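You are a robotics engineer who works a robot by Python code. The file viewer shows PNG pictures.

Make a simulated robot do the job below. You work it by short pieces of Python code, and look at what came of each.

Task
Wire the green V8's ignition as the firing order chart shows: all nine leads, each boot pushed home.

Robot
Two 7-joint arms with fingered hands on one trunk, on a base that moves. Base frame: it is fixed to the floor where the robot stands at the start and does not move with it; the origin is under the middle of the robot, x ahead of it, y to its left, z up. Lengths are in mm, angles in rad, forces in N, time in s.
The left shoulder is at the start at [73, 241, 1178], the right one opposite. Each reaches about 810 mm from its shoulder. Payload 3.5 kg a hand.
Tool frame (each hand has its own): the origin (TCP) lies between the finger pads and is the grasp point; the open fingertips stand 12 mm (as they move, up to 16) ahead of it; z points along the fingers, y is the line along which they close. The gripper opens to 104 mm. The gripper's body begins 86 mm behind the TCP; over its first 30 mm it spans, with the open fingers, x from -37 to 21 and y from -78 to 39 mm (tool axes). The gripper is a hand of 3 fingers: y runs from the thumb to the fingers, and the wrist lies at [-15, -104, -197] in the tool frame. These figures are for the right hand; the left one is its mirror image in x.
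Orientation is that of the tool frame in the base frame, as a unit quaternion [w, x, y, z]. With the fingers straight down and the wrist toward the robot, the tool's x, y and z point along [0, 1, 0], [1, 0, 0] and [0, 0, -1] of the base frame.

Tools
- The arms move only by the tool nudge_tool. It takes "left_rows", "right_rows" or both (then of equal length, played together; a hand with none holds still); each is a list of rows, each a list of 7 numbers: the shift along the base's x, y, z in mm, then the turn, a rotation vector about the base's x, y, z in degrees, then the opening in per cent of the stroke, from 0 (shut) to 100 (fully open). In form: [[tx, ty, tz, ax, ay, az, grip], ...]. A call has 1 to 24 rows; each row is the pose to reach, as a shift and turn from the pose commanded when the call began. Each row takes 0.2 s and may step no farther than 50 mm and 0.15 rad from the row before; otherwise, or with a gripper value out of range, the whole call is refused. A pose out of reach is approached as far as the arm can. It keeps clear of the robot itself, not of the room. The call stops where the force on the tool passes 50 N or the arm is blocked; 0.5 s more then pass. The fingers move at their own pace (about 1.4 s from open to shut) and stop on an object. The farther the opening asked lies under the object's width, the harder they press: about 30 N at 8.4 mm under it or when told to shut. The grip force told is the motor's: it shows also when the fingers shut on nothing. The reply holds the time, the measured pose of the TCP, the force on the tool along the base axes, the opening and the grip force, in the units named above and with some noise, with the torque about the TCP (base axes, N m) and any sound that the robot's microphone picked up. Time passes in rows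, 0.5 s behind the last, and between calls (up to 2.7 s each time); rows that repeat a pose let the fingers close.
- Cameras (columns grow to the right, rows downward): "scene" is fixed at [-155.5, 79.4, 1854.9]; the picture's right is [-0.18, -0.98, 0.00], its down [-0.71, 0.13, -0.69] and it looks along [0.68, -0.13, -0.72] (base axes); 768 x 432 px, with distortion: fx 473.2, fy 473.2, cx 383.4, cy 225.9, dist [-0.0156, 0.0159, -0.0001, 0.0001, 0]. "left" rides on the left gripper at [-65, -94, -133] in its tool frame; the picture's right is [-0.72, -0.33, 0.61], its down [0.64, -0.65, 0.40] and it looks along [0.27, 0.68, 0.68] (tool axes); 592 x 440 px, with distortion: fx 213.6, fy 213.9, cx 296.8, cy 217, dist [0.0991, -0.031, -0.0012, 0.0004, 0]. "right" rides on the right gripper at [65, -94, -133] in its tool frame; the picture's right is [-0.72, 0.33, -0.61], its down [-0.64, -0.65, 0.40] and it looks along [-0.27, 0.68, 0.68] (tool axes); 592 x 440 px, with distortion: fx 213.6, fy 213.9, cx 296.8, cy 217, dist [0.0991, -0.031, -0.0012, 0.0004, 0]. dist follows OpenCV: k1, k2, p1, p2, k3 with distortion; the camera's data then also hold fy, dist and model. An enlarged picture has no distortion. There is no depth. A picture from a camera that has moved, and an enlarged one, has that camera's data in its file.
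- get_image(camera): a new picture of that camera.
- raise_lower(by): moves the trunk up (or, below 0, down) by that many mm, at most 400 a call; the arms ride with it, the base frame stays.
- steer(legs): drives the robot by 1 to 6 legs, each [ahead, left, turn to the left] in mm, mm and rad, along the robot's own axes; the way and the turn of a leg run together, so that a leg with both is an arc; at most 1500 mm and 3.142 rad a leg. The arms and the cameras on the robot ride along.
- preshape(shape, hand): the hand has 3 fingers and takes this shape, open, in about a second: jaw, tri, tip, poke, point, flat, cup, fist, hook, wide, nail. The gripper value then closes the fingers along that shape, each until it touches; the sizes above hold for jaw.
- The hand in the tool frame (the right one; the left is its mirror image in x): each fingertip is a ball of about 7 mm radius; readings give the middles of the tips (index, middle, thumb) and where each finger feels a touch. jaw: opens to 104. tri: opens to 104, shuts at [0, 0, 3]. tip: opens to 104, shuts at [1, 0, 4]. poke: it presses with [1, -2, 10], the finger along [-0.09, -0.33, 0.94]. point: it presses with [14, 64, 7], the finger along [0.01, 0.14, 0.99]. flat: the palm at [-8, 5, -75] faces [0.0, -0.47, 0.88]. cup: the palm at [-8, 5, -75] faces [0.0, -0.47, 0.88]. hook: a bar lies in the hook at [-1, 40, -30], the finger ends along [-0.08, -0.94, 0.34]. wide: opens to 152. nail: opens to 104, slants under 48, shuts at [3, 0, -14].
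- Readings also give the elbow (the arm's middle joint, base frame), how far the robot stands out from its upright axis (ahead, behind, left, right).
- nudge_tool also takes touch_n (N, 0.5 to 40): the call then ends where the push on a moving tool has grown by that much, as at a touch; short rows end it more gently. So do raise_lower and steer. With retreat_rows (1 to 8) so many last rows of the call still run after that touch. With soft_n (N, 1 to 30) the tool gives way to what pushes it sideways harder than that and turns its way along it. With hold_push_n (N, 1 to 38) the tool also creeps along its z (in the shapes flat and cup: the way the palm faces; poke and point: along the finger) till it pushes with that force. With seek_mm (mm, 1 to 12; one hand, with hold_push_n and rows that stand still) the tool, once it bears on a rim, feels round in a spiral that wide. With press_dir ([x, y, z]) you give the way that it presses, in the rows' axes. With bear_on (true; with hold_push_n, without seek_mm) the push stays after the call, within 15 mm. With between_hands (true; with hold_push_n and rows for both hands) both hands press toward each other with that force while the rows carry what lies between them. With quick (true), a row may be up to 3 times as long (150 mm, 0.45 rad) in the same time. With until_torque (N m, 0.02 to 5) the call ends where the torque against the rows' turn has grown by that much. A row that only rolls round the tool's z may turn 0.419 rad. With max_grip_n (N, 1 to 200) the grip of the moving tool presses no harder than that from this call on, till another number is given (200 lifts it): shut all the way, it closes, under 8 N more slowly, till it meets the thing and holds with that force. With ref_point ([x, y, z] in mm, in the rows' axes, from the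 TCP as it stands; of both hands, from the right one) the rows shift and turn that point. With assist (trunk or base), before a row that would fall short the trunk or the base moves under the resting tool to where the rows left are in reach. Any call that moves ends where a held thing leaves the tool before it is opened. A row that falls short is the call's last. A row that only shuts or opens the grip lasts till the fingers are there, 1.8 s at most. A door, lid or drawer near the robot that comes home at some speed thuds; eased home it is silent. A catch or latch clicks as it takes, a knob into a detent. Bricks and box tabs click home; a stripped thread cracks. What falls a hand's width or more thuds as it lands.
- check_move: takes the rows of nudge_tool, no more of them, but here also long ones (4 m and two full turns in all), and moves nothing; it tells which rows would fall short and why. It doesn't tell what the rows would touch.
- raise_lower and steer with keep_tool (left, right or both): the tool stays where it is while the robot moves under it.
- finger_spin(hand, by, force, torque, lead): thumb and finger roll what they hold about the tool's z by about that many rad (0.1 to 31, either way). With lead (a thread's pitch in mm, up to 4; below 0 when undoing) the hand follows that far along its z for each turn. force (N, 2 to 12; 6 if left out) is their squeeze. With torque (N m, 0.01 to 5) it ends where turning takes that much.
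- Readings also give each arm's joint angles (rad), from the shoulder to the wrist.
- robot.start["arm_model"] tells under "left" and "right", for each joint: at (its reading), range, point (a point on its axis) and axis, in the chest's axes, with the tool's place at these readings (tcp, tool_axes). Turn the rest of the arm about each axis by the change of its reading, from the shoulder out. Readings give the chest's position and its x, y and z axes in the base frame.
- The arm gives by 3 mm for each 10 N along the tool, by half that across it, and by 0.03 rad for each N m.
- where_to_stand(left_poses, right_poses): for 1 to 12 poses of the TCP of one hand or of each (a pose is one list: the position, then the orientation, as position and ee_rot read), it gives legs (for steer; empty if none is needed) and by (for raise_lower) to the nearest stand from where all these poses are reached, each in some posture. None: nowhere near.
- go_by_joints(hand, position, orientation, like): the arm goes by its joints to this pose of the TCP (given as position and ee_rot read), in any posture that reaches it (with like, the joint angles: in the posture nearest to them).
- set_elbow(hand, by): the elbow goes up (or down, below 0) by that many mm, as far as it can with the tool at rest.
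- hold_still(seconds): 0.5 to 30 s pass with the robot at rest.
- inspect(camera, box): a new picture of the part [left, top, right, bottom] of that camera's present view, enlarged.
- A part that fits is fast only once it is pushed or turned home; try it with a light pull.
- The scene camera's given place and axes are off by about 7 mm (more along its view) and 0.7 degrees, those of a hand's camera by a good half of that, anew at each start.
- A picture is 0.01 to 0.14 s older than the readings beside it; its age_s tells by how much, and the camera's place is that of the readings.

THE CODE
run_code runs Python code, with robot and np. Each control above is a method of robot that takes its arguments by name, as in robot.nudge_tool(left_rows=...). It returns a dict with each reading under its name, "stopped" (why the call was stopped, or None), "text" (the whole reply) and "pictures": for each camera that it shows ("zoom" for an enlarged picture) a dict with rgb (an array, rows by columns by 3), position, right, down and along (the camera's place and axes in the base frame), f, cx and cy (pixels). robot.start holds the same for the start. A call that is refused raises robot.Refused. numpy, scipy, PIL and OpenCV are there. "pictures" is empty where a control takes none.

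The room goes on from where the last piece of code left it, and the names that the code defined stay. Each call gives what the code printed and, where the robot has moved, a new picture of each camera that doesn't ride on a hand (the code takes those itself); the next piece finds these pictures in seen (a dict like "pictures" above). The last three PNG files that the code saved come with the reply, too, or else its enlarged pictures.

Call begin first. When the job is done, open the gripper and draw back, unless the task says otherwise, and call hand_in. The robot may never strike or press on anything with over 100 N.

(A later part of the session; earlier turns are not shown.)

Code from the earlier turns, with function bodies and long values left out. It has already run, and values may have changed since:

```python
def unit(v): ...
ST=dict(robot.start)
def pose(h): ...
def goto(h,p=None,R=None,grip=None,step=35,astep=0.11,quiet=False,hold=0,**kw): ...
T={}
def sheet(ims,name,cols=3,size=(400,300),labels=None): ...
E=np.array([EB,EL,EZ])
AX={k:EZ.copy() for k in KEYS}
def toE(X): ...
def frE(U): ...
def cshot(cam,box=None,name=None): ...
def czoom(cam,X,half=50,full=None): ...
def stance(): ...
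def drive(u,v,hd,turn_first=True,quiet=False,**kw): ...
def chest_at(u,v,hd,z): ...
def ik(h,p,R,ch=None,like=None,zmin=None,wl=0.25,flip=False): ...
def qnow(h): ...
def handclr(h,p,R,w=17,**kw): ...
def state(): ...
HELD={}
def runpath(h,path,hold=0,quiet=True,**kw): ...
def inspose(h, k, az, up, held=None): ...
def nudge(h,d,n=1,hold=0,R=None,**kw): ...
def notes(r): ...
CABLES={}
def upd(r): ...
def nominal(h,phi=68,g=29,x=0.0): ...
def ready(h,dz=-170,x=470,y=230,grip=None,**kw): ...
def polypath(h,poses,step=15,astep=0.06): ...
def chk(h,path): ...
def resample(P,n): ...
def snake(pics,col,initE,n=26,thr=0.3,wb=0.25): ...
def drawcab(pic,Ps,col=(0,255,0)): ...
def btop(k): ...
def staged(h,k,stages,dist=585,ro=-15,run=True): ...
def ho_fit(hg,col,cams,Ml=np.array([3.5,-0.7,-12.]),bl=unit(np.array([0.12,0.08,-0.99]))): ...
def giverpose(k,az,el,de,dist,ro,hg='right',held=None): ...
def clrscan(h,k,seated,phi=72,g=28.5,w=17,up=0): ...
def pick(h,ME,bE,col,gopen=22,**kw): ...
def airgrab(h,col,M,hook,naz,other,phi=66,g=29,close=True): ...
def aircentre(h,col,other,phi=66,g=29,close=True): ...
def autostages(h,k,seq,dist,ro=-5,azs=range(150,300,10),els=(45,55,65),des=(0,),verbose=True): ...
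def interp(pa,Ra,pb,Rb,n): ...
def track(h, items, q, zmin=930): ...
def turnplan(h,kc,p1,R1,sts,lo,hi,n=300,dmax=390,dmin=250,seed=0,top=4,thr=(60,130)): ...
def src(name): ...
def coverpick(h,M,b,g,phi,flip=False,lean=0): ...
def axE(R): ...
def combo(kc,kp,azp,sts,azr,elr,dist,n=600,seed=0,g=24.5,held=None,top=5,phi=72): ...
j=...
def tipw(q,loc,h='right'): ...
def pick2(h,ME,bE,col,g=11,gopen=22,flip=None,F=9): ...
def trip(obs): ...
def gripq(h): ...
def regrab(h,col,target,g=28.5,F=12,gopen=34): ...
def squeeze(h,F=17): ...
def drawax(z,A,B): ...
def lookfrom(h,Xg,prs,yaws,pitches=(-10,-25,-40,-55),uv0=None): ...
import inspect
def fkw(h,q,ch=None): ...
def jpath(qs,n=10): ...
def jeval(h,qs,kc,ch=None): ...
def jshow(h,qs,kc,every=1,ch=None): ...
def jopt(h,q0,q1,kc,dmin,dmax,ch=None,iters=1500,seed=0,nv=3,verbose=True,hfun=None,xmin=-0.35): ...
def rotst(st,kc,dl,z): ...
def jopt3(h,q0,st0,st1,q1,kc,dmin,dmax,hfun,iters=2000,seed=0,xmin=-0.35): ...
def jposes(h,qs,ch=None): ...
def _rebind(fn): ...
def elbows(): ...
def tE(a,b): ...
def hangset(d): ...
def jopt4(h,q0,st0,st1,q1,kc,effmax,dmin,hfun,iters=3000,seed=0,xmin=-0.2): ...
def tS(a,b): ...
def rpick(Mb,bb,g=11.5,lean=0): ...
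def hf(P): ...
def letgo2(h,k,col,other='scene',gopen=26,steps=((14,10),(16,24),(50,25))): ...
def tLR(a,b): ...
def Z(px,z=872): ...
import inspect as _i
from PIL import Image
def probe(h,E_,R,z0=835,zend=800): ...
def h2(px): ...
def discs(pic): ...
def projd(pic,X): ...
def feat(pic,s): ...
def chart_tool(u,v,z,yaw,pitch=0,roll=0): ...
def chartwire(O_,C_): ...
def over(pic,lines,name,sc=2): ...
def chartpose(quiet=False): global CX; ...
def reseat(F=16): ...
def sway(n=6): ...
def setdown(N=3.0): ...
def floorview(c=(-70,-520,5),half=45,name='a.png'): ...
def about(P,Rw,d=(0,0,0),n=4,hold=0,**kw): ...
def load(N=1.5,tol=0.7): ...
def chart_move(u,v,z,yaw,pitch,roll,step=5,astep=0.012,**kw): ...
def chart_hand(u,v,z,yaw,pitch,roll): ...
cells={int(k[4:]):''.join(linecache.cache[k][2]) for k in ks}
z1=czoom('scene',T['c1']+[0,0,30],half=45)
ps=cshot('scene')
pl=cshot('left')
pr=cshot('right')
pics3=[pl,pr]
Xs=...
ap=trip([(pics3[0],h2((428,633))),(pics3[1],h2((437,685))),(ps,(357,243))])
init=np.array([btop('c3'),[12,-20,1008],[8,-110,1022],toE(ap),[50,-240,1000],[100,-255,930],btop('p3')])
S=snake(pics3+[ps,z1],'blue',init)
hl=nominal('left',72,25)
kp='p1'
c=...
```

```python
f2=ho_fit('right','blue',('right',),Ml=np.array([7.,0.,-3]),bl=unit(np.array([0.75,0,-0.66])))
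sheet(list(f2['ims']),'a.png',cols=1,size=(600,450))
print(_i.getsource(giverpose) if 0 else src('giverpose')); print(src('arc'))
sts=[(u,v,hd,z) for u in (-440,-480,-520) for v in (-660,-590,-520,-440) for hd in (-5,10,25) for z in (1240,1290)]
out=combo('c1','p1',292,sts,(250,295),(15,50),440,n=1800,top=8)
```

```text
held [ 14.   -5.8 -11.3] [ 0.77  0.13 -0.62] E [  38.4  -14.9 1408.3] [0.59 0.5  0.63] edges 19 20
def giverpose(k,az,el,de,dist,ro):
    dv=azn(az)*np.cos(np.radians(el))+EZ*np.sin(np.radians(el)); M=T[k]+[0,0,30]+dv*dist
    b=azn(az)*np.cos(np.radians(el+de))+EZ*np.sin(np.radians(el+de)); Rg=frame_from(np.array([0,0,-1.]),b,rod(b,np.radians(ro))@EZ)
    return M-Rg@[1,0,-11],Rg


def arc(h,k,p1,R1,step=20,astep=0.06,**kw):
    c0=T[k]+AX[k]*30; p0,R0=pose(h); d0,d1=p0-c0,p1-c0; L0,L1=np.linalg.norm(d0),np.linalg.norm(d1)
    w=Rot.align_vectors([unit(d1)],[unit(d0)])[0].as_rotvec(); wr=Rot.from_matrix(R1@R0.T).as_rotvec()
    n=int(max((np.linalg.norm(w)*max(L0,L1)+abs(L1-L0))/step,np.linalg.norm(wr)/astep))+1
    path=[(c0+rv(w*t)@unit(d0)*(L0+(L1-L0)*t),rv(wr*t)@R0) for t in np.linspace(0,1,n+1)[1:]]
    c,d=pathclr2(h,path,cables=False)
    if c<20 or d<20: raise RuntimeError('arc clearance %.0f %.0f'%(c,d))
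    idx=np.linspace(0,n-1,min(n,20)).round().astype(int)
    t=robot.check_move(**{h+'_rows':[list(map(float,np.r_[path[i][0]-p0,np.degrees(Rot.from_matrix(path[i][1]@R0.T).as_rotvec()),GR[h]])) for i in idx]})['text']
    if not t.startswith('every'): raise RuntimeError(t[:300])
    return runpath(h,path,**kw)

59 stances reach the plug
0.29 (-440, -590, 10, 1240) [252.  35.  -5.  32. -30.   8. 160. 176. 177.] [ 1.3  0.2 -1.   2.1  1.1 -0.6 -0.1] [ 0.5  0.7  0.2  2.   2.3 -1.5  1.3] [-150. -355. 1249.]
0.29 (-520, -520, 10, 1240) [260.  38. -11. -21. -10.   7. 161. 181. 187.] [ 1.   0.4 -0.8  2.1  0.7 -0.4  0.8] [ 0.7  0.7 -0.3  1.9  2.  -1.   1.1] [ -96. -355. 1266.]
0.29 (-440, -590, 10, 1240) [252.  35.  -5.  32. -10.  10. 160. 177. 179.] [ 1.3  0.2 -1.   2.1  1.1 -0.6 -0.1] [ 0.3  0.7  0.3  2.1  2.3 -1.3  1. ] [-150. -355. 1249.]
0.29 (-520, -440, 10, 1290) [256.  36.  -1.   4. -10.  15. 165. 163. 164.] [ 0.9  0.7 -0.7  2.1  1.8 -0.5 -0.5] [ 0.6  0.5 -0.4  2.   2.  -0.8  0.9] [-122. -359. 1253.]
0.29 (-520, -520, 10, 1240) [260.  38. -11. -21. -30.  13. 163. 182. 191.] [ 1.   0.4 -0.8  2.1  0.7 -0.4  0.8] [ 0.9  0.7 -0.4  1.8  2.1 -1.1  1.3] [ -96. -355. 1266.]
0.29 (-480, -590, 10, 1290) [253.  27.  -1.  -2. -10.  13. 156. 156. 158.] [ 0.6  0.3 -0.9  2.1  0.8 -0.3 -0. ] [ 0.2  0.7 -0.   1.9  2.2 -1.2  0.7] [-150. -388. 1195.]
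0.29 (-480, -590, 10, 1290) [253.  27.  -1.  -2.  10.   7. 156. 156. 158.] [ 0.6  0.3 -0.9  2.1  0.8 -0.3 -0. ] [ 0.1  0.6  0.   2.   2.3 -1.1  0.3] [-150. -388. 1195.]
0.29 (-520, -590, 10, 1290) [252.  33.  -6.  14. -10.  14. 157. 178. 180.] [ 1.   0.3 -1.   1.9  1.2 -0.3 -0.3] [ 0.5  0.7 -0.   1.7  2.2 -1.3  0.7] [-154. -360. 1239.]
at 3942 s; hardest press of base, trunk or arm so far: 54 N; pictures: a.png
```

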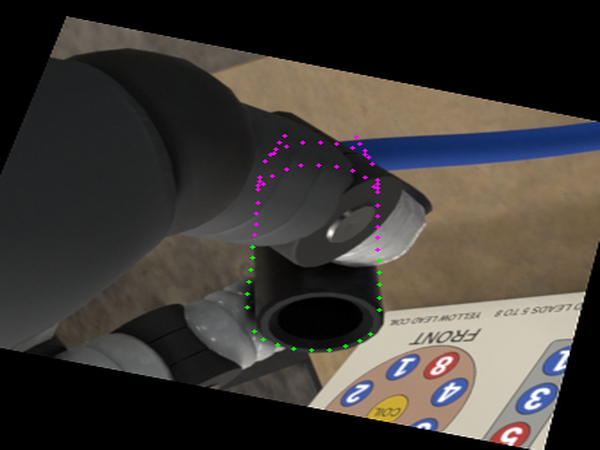

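```python
p,R=pose('right')
tgt=frE([-10,-50,1430]); print(ik('right',tgt+[0,0,60],R,like=qnow('right'))['score'])
goto('right',tgt,R,step=10,quiet=True,touch_n=2.5); print(ST['stopped'])
r=nudge('right',[0,0,66],n=22,touch_n=2.0); print(r['stopped'],toE(pose('right')[0]),ST['right_contact_force'],ST['right_touch'],ST['right_grip_width'])
nudge('right',[0,0,0],n=1,hold=4); print(ST['right_mean force'])
z=czoom('right',pose('right')[0],50); Image.fromarray(z['rgb']).save('a.png')
```

```text
0.2764755345654466
None
None [ -11.455  -49.625 1495.1  ] [-0.1, -0.1, -3.0] [[0.9, 6.2, 3.4], None, [2.1, -7.9, 3.0]] 8.3
[-0.08, 0.02, -2.12]
at 3951 s; hardest press of base, trunk or arm so far: 54 N; pictures: scene, a.png
```

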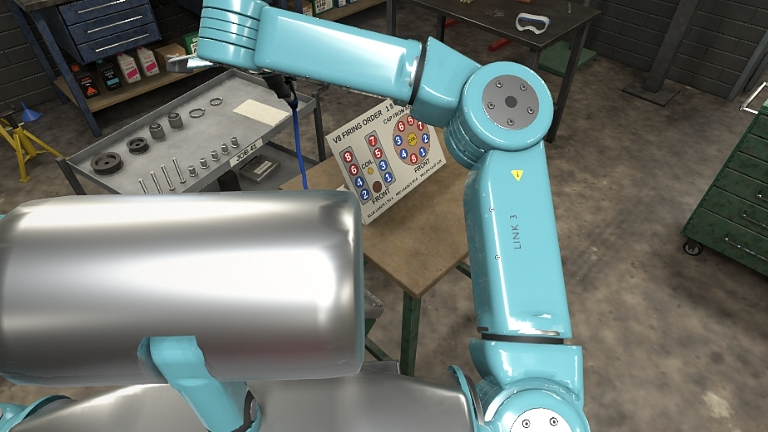

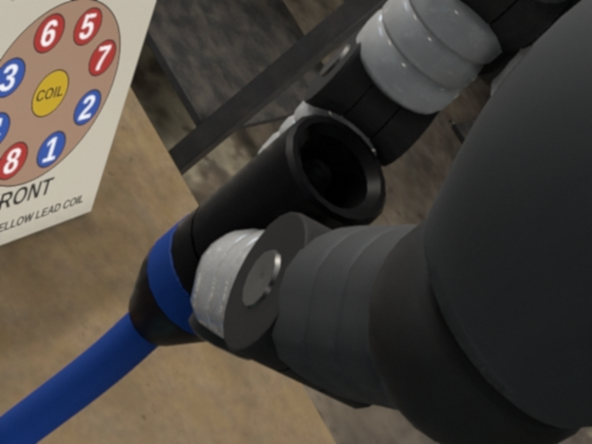

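```python
nudge('right',[0,0,-45],n=6,hold=3); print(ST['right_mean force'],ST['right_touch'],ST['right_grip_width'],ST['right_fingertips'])
f2=ho_fit('right','blue',('right',),Ml=np.array([2.,0.,-10]),bl=unit(np.array([0.1,0,-0.99])))
sheet(list(f2['ims'])+[Image.fromarray(czoom('right',pose('right')[0],50)['rgb'])],'a.png',cols=2,size=(600,450))
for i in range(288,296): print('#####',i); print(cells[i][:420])
```

```text
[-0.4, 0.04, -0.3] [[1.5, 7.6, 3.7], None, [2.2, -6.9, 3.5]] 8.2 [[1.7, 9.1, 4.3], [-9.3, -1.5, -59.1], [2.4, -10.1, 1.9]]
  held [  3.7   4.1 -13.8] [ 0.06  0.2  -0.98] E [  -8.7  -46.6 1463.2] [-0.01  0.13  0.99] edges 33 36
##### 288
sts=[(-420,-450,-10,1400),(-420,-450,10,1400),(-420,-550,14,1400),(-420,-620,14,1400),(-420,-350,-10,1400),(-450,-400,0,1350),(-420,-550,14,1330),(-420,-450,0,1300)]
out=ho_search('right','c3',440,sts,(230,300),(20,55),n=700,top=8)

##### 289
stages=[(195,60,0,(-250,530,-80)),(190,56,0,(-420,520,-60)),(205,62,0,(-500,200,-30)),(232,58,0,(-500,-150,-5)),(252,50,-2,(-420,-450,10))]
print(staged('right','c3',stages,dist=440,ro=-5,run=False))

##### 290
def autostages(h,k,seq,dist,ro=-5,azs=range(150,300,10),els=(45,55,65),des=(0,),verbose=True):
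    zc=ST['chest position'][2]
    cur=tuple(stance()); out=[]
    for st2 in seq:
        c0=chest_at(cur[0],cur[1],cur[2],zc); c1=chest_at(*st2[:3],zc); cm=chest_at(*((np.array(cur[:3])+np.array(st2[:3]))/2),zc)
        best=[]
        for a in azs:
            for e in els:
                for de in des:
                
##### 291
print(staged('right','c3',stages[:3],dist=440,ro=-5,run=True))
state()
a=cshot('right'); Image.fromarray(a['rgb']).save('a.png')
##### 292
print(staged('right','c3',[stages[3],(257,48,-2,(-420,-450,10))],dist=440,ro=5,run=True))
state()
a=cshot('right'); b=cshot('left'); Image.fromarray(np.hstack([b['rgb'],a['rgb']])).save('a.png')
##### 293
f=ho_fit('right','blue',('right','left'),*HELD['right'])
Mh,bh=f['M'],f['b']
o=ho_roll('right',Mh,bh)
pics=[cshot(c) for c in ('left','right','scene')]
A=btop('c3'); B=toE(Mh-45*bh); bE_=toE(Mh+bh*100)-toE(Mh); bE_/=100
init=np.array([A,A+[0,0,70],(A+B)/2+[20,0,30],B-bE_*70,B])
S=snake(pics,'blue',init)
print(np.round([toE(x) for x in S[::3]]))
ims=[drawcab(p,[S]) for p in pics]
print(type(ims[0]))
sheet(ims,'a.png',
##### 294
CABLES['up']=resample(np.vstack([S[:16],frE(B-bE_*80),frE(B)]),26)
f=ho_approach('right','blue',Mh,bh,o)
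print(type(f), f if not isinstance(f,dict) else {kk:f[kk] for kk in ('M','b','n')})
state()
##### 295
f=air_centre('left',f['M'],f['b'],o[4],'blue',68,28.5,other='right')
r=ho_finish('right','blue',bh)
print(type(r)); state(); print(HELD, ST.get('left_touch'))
at 3956 s; hardest press of base, trunk or arm so far: 54 N; pictures: scene, a.png
```

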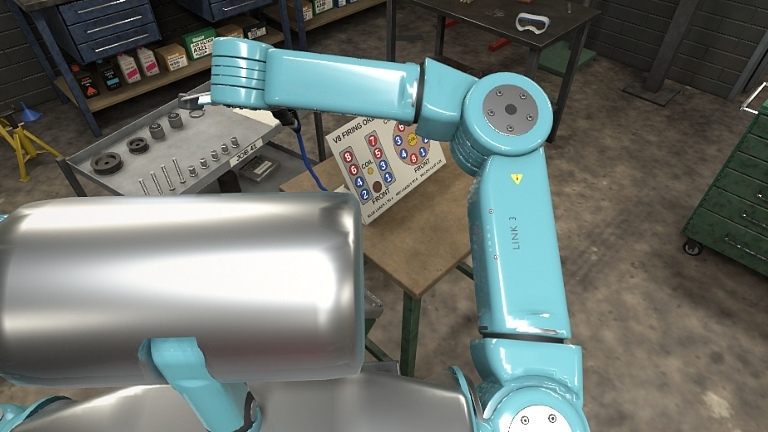

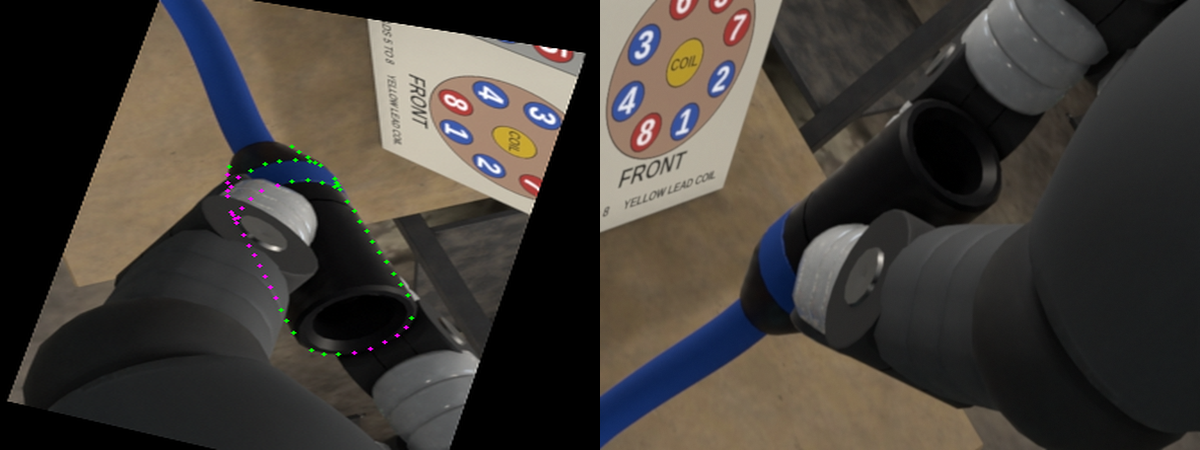

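```python
print(src('staged')); print(src('giverpose')); print(src('combo')); state()
```

```text
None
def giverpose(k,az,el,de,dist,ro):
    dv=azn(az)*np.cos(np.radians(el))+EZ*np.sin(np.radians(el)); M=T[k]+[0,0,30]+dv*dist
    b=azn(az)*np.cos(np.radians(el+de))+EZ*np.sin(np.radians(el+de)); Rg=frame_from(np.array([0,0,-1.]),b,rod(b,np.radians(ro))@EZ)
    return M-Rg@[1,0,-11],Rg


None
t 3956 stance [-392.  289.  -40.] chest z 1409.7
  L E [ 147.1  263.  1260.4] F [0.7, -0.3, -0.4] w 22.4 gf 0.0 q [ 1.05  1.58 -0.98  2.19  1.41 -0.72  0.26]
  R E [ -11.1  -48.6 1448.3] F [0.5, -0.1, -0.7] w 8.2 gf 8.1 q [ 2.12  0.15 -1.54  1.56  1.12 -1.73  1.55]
at 3956 s; hardest press of base, trunk or arm so far: 54 N; pictures: none, as the robot has not moved
```

```python
print(cells[len(cells)-9][-1200:] if isinstance(cells,list) else '')
s=cshot('scene'); a=cshot('right'); b=cshot('left')
sheet([Image.fromarray(s['rgb']),Image.fromarray(a['rgb']),Image.fromarray(b['rgb'])],'a.png',cols=3,size=(640,440))
print(out[:5] if 'out' in globals() else None)
```

```text
[{'sc': np.float64(0.2908475900054776), 'st': (-440, -590, 10, 1240), 'a': 251.85355991078004, 'e': 35.028011311223814, 'de': -4.737116754495463, 'ro': 31.553782807480374, 'rr': -30, 'c': np.float64(7.572850970288414), 'ang': np.float64(159.590373941851), 'qg': array([ 1.28 ,  0.201, -1.028,  2.103,  1.099, -0.582, -0.085]), 'qr': array([ 0.475,  0.707,  0.176,  1.995,  2.298, -1.525,  1.314]), 'pg': array([ 560.114, -243.291, 1248.8  ]), 'pr': array([ 554.422, -224.665, 1238.072]), 'Rr': array([[-0.418,  0.902,  0.11 ],
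       [-0.272, -0.008, -0.962],
       [-0.867, -0.432,  0.249]]), 'cl': np.float64(175.99001627676836), 'ca': np.float64(177.2437194914354)}, {'sc': np.float64(0.29084379404504995), 'st': (-520, -520, 10, 1240), 'a': 260.4644706996713, 'e': 37.86941792553782, 'de': -10.617636447213757, 'ro': -21.17927059880612, 'rr': -10, 'c': np.float64(7.1294128291346714), 'ang': np.float64(161.38643574986014), 'qg': array([ 1.039,  0.41 , -0.828,  2.087,  0.75 , -0.422,  0.789]), 'qr': array([ 0.749,  0.69 , -0.264,  1.917,  2.023, -0.956,  1.058]), 'pg': array([ 604.883, -213.373, 1265.842]), 'pr': array([ 595.882, -194.989, 1257.029]), 'Rr': array([[-0.087,  0.93 ,  0.357],
       [-0.208,  0.333, -0.92 ],
       [-0.974, -0.154,  0.165]]), 'cl': np.float64(181.39878584395706), 'ca': np.float64(187.11961103290983)}, {'sc': np.float64(0.2907795853503194), 'st': (-440, -590, 10, 1240), 'a': 251.85355991078004, 'e': 35.028011311223814, 'de': -4.737116754495463, 'ro': 31.553782807480374, 'rr': -10, 'c': np.float64(10.069684108638665), 'ang': np.float64(159.63117673494594), 'qg': array([ 1.28 ,  0.201, -1.028,  2.103,  1.099, -0.582, -0.085]), 'qr': array([ 0.302,  0.675,  0.284,  2.101,  2.28 , -1.318,  1.027]), 'pg': array([ 560.114, -243.291, 1248.8  ]), 'pr': array([ 554.095, -224.695, 1238.173]), 'Rr': array([[-0.103,  0.972,  0.212],
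       [-0.243,  0.182, -0.953],
       [-0.965, -0.15 ,  0.217]]), 'cl': np.float64(177.0405694487756), 'ca': np.float64(178.60197402096972)}, {'sc': np.float64(0.289643158219116), 'st': (-520, -440, 10, 1290), 'a': 256.3922471941921, 'e': 35.881274389651004, 'de': -1.4807984262214582, 'ro': 3.7066769379635574, 'rr': -10, 'c': np.float64(14.644179577248174), 'ang': np.float64(165.21797019088052), 'qg': array([ 0.912,  0.707, -0.75 ,  2.135,  1.806, -0.473, -0.453]), 'qr': array([ 0.554,  0.533, -0.437,  1.964,  1.987, -0.784,  0.904]), 'pg': array([ 585.745, -231.374, 1253.417]), 'pr': array([ 578.433, -213.837, 1241.805]), 'Rr': array([[-0.06 ,  0.958,  0.281],
       [-0.314,  0.249, -0.916],
       [-0.947, -0.143,  0.286]]), 'cl': np.float64(162.93336334068073), 'ca': np.float64(164.13602464972655)}, {'sc': np.float64(0.2888720396584009), 'st': (-520, -520, 10, 1240), 'a': 260.4644706996713, 'e': 37.86941792553782, 'de': -10.617636447213757, 'ro': -21.17927059880612, 'rr': -30, 'c': np.float64(13.121450581978191), 'ang': np.float64(162.56948838184957), 'qg': array([ 1.039,  0.41 , -0.828,  2.087,  0.75 , -0.422,  0.789]), 'qr': array([ 0.937,  0.734, -0.415,  1.774,  2.149, -1.149,  1.261]), 'pg': array([ 604.883, -213.373, 1265.842]), 'pr': array([ 596.199, -194.905, 1256.925]), 'Rr': array([[-0.391,  0.883,  0.258],
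       [-0.289,  0.148, -0.946],
       [-0.874, -0.445,  0.198]]), 'cl': np.float64(182.37505134417083), 'ca': np.float64(190.52923974949368)}]
at 3956 s; hardest press of base, trunk or arm so far: 54 N; pictures: a.png
```

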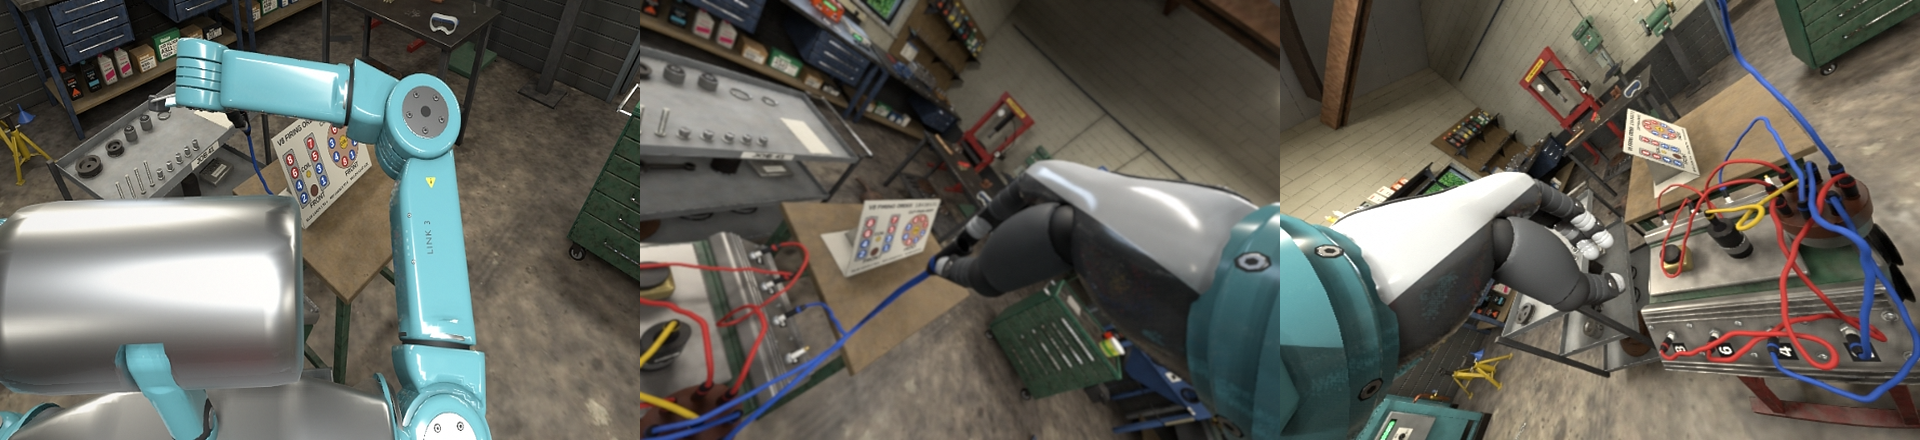

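```python
import re
for nm in ('staged','giverpose','combo'):
    idx=[i for i,c in enumerate(cells) if re.search(r'def %s\('%nm,c)]
    print(nm,idx)
i=[i for i,c in enumerate(cells) if 'def staged(' in c][-1]
c=cells[i]; j=c.index('def staged('); print(c[j:j+2200])
import inspect
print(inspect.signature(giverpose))
i=[i for i,c in enumerate(cells) if 'def giverpose(' in c][-1]
c=cells[i]; j=c.index('def giverpose('); print(c[j:j+900])
```

```text
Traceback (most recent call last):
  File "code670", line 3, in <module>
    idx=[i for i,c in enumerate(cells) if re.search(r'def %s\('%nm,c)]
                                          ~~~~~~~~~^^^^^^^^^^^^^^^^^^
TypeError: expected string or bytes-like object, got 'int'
at 3956 s; hardest press of base, trunk or arm so far: 54 N; pictures: none, as the robot has not moved
```

```python
def lastdef(nm,n=2200):
    idx=[i for i,c in cells.items() if ('def %s('%nm) in c]
    if not idx: print('no',nm); return
    c=cells[max(idx)]; j=c.rindex('def %s('%nm); t=c[j:]
    lines=t.split('\n'); o=[lines[0]]
    for l in lines[1:]:
        if l and not l.startswith((' ','\t')): break
        o.append(l)
    print('#cell',max(idx)); print('\n'.join(o)[:n])
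for nm in ('staged','giverpose','ready'): lastdef(nm)
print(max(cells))
```

```text
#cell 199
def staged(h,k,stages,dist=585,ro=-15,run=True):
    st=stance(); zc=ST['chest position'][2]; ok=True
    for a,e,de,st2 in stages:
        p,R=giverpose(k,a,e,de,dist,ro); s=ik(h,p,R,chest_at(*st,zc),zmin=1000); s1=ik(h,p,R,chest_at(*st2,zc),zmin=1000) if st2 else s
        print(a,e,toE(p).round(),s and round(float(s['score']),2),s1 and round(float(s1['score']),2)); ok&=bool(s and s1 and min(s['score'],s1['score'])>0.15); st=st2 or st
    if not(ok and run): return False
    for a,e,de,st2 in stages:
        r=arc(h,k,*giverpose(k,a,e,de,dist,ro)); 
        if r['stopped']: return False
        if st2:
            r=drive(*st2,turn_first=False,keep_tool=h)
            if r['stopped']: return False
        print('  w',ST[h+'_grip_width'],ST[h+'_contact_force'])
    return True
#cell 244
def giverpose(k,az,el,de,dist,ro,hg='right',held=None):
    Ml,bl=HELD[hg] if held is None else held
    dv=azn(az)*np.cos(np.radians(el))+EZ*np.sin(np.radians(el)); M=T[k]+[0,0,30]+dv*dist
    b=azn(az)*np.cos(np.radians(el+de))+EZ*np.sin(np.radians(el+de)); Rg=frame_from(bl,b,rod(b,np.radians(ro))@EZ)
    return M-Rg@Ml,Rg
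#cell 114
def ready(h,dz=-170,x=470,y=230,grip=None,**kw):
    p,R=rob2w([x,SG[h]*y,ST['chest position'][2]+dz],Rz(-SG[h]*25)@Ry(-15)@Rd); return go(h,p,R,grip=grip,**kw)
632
at 3956 s; hardest press of base, trunk or arm so far: 54 N; pictures: none, as the robot has not moved
```

```python
lastdef('arc'); lastdef('drive')
p,R=pose('right'); Mw=p+R@HELD['right'][0]
print('c1',toE(T['c1']),'dist',np.linalg.norm(Mw-(T['c1']+[0,0,30])), 'b',(toE(Mw+R@HELD['right'][1]*100)-toE(Mw))/100)
import time; t0=time.time()
stages=autostages('right','c1',[(-500,150,-30),(-510,-150,-5),(-520,-440,10)],440,els=(45,55,65,75))
print(time.time()-t0,stages)
```

```text
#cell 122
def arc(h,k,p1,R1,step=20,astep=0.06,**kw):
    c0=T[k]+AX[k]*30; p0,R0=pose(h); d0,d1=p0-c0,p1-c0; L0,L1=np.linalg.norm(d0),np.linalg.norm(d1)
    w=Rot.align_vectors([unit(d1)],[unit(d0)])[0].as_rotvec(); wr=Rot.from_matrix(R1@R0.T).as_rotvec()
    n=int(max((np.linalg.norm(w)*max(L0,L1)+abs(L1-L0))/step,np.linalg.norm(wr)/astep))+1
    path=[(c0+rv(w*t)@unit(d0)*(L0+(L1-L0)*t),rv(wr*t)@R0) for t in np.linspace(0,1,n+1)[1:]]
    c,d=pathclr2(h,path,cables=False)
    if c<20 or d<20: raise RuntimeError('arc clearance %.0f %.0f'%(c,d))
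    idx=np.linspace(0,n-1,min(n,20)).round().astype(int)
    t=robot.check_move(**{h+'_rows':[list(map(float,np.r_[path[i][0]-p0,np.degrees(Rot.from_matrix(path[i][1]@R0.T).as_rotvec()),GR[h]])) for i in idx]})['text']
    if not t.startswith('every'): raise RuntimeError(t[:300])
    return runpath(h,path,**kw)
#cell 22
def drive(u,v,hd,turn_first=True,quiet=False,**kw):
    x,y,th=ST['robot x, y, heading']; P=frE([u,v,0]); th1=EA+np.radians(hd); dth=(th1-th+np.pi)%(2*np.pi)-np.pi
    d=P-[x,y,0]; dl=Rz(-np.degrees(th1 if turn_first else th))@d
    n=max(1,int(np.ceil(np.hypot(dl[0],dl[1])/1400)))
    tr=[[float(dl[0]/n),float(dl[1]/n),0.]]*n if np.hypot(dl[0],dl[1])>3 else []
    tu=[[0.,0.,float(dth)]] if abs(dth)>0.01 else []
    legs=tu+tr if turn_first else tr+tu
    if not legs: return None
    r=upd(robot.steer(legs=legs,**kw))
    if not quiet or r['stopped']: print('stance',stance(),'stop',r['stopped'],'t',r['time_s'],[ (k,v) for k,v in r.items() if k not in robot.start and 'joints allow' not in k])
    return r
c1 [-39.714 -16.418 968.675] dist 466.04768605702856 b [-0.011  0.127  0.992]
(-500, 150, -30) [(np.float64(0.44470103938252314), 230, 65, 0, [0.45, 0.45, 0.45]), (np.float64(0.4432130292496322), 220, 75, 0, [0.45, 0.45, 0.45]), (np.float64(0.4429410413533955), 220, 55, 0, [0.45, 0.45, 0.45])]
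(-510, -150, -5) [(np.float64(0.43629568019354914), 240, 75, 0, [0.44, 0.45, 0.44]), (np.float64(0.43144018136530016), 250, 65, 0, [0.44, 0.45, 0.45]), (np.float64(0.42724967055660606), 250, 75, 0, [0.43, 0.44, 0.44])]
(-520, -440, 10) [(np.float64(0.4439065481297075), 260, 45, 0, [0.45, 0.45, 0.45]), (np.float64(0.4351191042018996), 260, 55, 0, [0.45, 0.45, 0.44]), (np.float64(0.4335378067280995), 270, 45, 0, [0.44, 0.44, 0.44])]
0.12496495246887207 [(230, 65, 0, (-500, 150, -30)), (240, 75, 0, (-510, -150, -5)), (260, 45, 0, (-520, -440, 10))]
at 3956 s; hardest press of base, trunk or arm so far: 54 N; pictures: none, as the robot has not moved
```

```python
stages=[(230,65,0,(-500,150,-30)),(250,62,0,(-510,-150,-5))]
print(staged('right','c1',stages,dist=440,ro=-5,run=True))
state()
s=cshot('scene'); a=cshot('right'); b=cshot('left')
sheet([Image.fromarray(s['rgb']),Image.fromarray(a['rgb']),Image.fromarray(b['rgb'])],'a.png',cols=3,size=(640,440))
```

```text
230 65 [-154. -157. 1384.] 0.45 0.45
250 62 [-106. -206. 1374.] 0.43 0.45
stance [-500.129  145.651  -29.619] stop None t 3969.1 [('right_touch', [[1.4, 8.8, 3.4], None, [0.0, -7.6, 2.8]]), ('hardest press of base, trunk or arm so far', '54 N'), ('stops so far', '2, the hardest at 52 N')]
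  w 6.7 [0.2, -0.4, -0.8]
stance [-510.311 -148.089   -4.58 ] stop None t 3981.4 [('right_touch', [[0.6, 8.3, 2.9], None, [2.3, -8.1, 2.9]]), ('hardest press of base, trunk or arm so far', '54 N'), ('stops so far', '2, the hardest at 52 N')]
  w 7.4 [-0.2, -0.7, -0.6]
True
t 3981 stance [-510. -148.   -5.] chest z 1412.2
  L E [ -54.1  142.6 1259.6] F [-0.9, 0.8, -0.2] w 22.4 gf 0.1 q [ 1.04  1.58 -0.98  2.19  1.4  -0.71  0.26]
  R E [-104.1 -206.7 1374.8] F [-0.2, -0.7, -0.6] w 7.4 gf 7.7 q [ 1.58  0.94 -1.4   2.08  2.03 -0.4  -0.3 ]
at 3981 s; hardest press of base, trunk or arm so far: 54 N; pictures: scene, a.png
```

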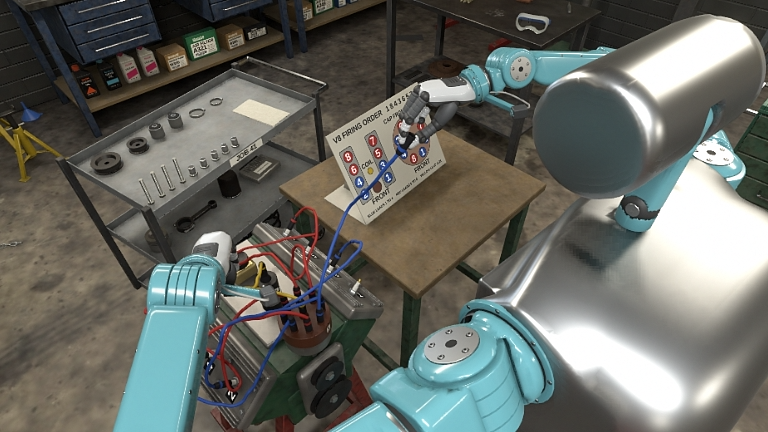

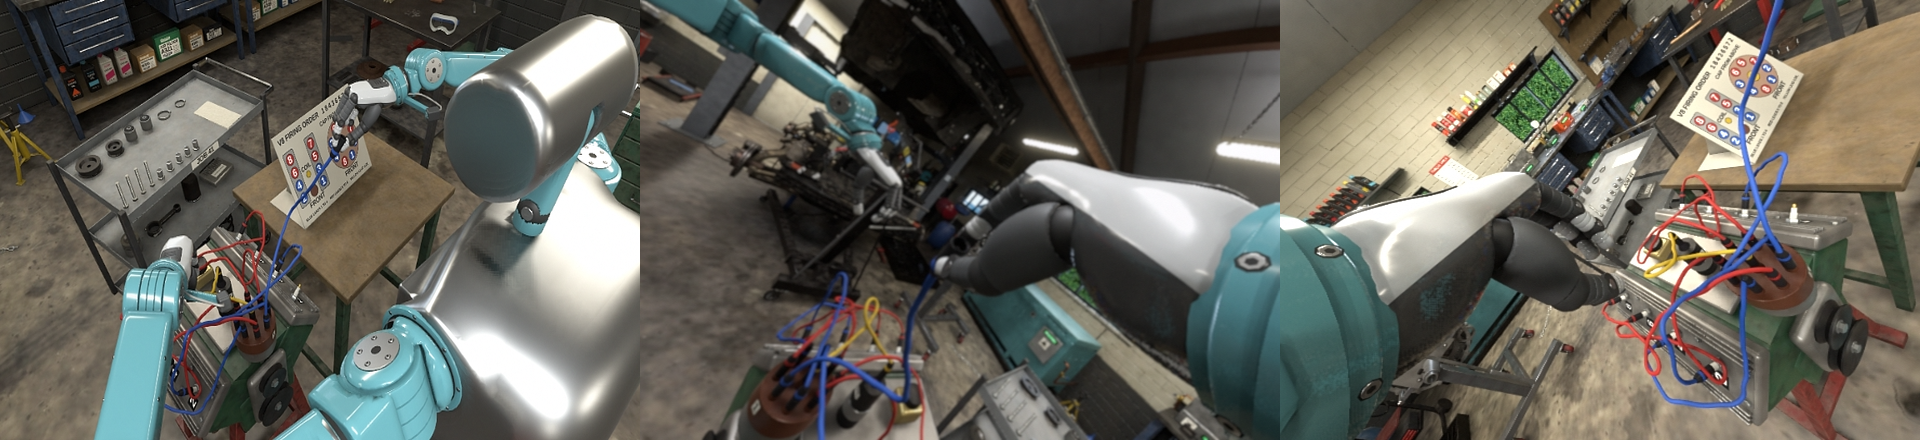

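```python
hl=nominal('left',68,25)
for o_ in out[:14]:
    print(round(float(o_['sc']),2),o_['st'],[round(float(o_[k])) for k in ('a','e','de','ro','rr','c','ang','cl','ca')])
for st in [(-440,-590,10,1240),(-520,-520,10,1240),(-520,-440,10,1290),(-480,-590,10,1290),(-480,-520,10,1260),(-440,-520,10,1260)]:
    ch=chest_at(*st); row=[]
    for az in (280,292,305):
        p0_,R0_=inspose('left','p1',az,0,hl); s=ik('left',p0_,R0_,ch,zmin=900)
        row.append(None if s is None else (az,round(float(s['score']),2),np.round(s['q'],1).tolist()))
    print(st,row)
lastdef('ho_roll',1500)
```

```text
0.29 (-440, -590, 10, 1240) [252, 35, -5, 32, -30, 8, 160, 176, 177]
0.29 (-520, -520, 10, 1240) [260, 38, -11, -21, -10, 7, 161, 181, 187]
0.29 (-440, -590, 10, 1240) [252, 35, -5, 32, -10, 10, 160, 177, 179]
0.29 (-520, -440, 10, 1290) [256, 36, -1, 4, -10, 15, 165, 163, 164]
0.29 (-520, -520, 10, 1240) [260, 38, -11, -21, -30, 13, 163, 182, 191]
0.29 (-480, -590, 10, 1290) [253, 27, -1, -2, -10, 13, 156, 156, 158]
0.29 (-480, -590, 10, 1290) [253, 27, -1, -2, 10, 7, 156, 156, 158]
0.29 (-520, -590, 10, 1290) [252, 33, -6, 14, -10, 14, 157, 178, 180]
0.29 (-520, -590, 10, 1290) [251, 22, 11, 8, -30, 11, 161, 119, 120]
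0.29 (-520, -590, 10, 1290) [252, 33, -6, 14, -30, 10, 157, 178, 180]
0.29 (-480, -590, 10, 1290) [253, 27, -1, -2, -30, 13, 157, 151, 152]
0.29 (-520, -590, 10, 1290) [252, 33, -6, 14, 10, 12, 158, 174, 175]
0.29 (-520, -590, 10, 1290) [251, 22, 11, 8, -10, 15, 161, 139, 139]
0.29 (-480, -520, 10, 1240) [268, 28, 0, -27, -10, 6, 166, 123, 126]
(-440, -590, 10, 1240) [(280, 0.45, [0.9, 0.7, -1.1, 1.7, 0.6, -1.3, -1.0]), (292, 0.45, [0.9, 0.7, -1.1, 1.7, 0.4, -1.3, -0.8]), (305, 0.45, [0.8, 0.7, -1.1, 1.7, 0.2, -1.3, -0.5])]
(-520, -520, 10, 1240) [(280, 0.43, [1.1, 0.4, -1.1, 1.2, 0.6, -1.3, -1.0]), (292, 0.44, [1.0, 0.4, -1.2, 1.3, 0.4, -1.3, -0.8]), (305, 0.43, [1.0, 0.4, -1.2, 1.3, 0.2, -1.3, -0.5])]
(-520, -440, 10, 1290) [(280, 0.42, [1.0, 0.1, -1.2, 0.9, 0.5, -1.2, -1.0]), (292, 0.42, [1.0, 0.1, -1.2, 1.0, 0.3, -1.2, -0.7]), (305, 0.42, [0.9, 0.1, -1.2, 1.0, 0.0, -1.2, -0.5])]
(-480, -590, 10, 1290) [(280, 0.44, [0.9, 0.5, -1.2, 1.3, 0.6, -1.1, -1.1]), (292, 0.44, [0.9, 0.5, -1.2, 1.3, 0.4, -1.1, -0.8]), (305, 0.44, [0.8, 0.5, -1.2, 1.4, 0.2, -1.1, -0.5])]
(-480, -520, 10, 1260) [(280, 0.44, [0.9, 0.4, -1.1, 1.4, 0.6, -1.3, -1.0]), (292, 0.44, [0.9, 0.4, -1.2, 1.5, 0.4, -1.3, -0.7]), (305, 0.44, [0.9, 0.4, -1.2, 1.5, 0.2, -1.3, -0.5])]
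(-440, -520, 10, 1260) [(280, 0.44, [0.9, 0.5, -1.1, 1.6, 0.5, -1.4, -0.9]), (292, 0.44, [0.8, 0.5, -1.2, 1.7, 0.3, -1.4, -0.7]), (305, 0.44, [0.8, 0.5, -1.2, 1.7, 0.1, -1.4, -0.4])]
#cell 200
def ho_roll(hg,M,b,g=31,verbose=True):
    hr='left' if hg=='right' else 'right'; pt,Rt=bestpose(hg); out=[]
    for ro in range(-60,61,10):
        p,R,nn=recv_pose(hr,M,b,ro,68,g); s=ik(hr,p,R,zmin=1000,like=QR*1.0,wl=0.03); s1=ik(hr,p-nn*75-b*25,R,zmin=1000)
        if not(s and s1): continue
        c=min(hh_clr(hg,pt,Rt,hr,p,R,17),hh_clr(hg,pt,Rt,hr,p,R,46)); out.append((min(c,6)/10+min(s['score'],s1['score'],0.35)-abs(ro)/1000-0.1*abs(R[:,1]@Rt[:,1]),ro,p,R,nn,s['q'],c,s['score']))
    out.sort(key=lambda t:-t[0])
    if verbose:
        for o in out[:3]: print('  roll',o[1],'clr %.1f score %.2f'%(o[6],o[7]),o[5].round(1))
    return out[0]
at 3981 s; hardest press of base, trunk or arm so far: 54 N; pictures: none, as the robot has not moved
```

```python
r=ready('left',dz=90,x=500,y=300,grip=46); print(notes(r))
print(staged('right','c1',[(259,47,0,(-500,-440,10))],dist=440,ro=5,run=True))
state()
s=cshot('scene'); a=cshot('right'); b=cshot('left')
sheet([Image.fromarray(a['rgb']),Image.fromarray(b['rgb'])],'a.png',cols=2,size=(640,440))
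```

```text
['hardest press of base, trunk or arm so far: 54 N', 'stops so far: 2, the hardest at 52 N']
259 47 [ -92. -302. 1309.] 0.45 0.45
stance [-500.415 -432.903    9.572] stop None t 3995.1 [('right_touch', [[2.1, 6.8, 3.1], None, [1.2, -7.5, 2.8]]), ('hardest press of base, trunk or arm so far', '54 N'), ('stops so far', '2, the hardest at 52 N')]
  w 6.5 [-0.7, 0.0, -0.8]
True
t 3995 stance [-500. -433.   10.] chest z 1412.5
  L E [ -60.1  -51.3 1504.6] F [-0.8, -0.7, 0.0] w 45.8 gf 0.1 q [ 1.7   0.96 -0.79  1.6   1.47 -1.55  0.19]
  R E [ -93.8 -301.7 1309.1] F [-0.7, 0.0, -0.8] w 6.5 gf 8.3 q [ 1.11  0.66 -1.23  1.96  1.96 -0.18 -0.74]
at 3996 s; hardest press of base, trunk or arm so far: 54 N; pictures: scene, a.png
```

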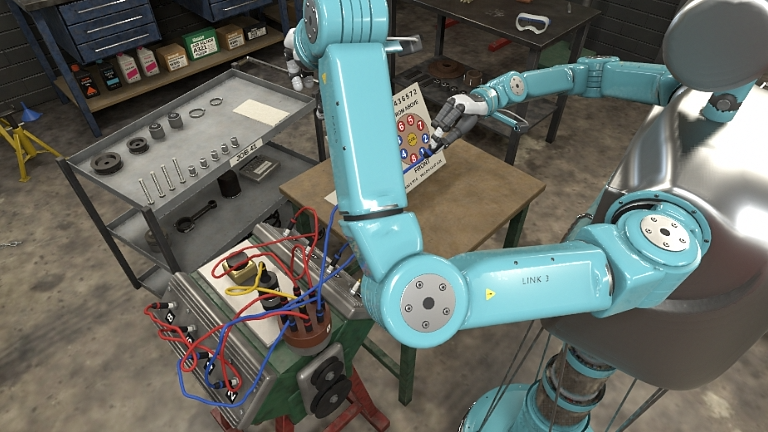

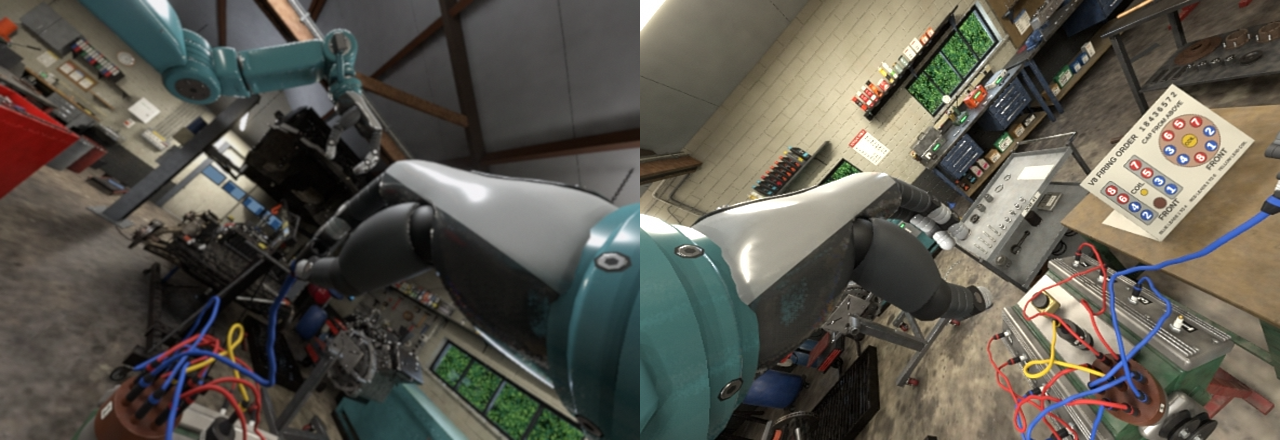

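```python
st2=(-460,-590,10)
pg,Rg=giverpose('c1',254,33,-3,440,15); print(toE(pg),axE(Rg))
p0,R0=pose('right')
for zc in (1412,1270):
    for st in (tuple(stance()),st2):
        print(zc,st,[None if s is None else (round(float(s['score']),2),np.round(s['q'],1).tolist()) for s in (ik('right',p0,R0,chest_at(*st,zc),like=qnow('right')),ik('right',pg,Rg,chest_at(*st,zc),like=qnow('right')))])
print(elbows())
```

```text
[-135.094 -360.039 1230.671] [[-0.98, 0.08, -0.2], [-0.16, 0.35, 0.92], [0.15, 0.93, -0.33]]
1412 (np.float64(-500.4146466969166), np.float64(-432.9025511223268), np.float64(9.57179596934073)) [(0.43, [1.1, 0.6, -1.2, 1.9, 2.0, -0.2, -0.8]), (0.21, [0.2, 0.4, -0.5, 1.9, 2.1, -0.8, -1.6])]
1412 (-460, -590, 10) [(0.26, [1.5, 0.2, -1.7, 1.7, 2.3, 0.2, -0.9]), (0.15, [0.5, 0.2, -1.0, 1.8, 2.3, -0.3, -1.9])]
1270 (np.float64(-500.4146466969166), np.float64(-432.9025511223268), np.float64(9.57179596934073)) [(0.26, [1.1, 0.4, -0.6, 2.1, 1.3, -0.8, -0.0]), (0.2, [0.7, 0.7, -0.7, 2.3, 2.1, -0.3, -1.1])]
1270 (-460, -590, 10) [(0.14, [1.4, 0.1, -1.0, 1.8, 0.9, -0.6, 0.4]), (0.18, [0.7, 0.1, -0.8, 2.1, 1.0, -0.5, -0.4])]
elbows [-369.   71. 1453.] [-180. -789. 1304.]
None
at 3996 s; hardest press of base, trunk or arm so far: 54 N; pictures: none, as the robot has not moved
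```

```python
lastdef('combo',2500)
sts=[(u,v,hd,z) for u in (-500,-530) for v in (-480,-540,-600) for hd in (5,12) for z in (1260,1300)]
out=combo('c1','p1',292,sts,(250,272),(26,42),440,n=700,seed=1,g=25,held=HELD['right'],top=8,phi=68)
```

```text
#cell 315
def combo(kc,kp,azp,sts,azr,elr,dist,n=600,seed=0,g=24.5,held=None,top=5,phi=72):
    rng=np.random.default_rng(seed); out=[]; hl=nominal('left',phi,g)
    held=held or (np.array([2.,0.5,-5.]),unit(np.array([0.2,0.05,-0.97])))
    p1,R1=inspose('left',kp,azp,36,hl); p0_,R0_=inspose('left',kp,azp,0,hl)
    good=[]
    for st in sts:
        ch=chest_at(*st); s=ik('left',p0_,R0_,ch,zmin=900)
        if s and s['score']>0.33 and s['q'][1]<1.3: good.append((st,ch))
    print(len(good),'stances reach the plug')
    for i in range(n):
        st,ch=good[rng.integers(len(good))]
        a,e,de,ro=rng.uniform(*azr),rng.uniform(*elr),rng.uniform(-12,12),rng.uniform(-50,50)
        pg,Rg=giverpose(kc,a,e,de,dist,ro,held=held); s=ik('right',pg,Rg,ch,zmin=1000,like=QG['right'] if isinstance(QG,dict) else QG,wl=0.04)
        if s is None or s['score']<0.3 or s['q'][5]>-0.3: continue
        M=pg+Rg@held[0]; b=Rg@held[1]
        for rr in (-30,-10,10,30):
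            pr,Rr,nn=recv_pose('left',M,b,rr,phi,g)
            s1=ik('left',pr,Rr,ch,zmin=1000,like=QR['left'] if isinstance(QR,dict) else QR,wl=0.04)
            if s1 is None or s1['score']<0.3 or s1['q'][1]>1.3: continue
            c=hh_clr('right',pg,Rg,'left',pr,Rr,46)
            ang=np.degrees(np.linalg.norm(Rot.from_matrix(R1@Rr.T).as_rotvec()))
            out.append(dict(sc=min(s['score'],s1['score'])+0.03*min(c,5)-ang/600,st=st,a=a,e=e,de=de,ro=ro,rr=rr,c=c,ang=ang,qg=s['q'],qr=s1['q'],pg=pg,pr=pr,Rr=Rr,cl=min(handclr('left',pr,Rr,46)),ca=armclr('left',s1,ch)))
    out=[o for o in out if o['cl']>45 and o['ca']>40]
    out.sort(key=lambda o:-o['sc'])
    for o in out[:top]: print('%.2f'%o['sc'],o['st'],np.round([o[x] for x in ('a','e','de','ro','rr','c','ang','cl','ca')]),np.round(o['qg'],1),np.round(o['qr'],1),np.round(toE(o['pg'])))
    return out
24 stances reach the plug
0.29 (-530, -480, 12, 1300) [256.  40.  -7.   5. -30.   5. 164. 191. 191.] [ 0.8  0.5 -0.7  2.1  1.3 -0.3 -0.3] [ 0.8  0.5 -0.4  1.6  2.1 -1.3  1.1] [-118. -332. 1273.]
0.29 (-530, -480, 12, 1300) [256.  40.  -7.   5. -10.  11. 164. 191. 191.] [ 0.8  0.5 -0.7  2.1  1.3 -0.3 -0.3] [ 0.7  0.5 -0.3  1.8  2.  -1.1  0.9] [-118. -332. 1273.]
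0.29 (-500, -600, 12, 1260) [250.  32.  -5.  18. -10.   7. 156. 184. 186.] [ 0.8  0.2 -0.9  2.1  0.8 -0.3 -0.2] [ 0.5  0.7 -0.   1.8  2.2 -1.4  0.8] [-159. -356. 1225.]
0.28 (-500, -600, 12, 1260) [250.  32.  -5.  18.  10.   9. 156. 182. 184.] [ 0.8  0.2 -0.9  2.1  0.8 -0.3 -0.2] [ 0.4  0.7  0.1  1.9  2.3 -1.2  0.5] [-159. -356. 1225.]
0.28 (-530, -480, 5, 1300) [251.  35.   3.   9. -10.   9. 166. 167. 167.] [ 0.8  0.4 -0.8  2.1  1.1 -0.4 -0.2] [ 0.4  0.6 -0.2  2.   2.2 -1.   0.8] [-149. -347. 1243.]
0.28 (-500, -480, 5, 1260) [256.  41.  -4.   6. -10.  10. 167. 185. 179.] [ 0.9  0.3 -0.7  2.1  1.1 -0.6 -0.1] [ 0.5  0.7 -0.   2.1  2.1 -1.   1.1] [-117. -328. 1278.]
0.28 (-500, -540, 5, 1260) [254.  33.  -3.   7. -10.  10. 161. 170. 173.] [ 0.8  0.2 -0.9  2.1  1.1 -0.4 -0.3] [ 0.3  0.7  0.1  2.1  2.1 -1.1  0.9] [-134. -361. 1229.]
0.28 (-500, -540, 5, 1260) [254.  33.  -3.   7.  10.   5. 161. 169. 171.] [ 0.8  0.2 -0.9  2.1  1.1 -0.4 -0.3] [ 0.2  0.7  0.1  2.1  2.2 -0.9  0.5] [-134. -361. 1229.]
at 3996 s; hardest press of base, trunk or arm so far: 54 N; pictures: none, as the robot has not moved
```

```python
st2=(-508,-550,8)
pg,Rg=giverpose('c1',253,34,-4,440,9)
r=upd(robot.raise_lower(by=1275-ST['chest position'][2],keep_tool='right')); print(r['stopped'],r['right_grip_width'])
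p0,R0=pose('right')
pm,Rm=interp(p0,R0,pg,Rg,10)[4]
r=runpath('right',polypath('right',[(pm,Rm)],step=20,astep=0.06)); print(r['stopped'],r['right_grip_width'])
r=drive(*st2,turn_first=False,keep_tool='right')
path=polypath('right',[(pg,Rg)],step=20,astep=0.06); print(chk('right',path))
r=runpath('right',path,hold=2); print(r['stopped'],r['right_grip_width'],notes(r))
state()
a=cshot('right'); b=cshot('left'); Image.fromarray(np.hstack([b['rgb'],a['rgb']])).save('a.png')
```

```text
None 7.9
None 7.9
stance [-507.583 -550.562    8.139] stop None t 4003.2 [('right_touch', [[0.7, 6.6, 2.6], None, [1.0, -7.7, 3.4]]), ('hardest press of base, trunk or arm so far', '54 N'), ('stops so far', '2, the hardest at 52 N')]
every row is in reach
right fingertips at the last pose, as now bent (base frame): [[565.0, -234.0, 1244.0], [599.0, -287.0, 1256.0], [570.0, -240.0, 1228.0]]
None 7.9 ['hardest press of base, trunk or arm so far: 54 N', 'stops so far: 2, the hardest at 52 N']
t 4004 stance [-508. -551.    8.] chest z 1274.9
  L E [ -58.1 -181.  1365.2] F [0.1, 0.6, 0.1] w 45.8 gf 0.0 q [ 1.6   0.87 -0.49  1.68  1.35 -1.74  0.21]
  R E [-140.8 -354.1 1238.7] F [0.7, -0.4, 0.0] w 7.9 gf 7.8 q [ 1.64  0.46 -1.8   2.07  2.    0.6  -0.69]
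at 4005 s; hardest press of base, trunk or arm so far: 54 N; pictures: scene, a.png
```

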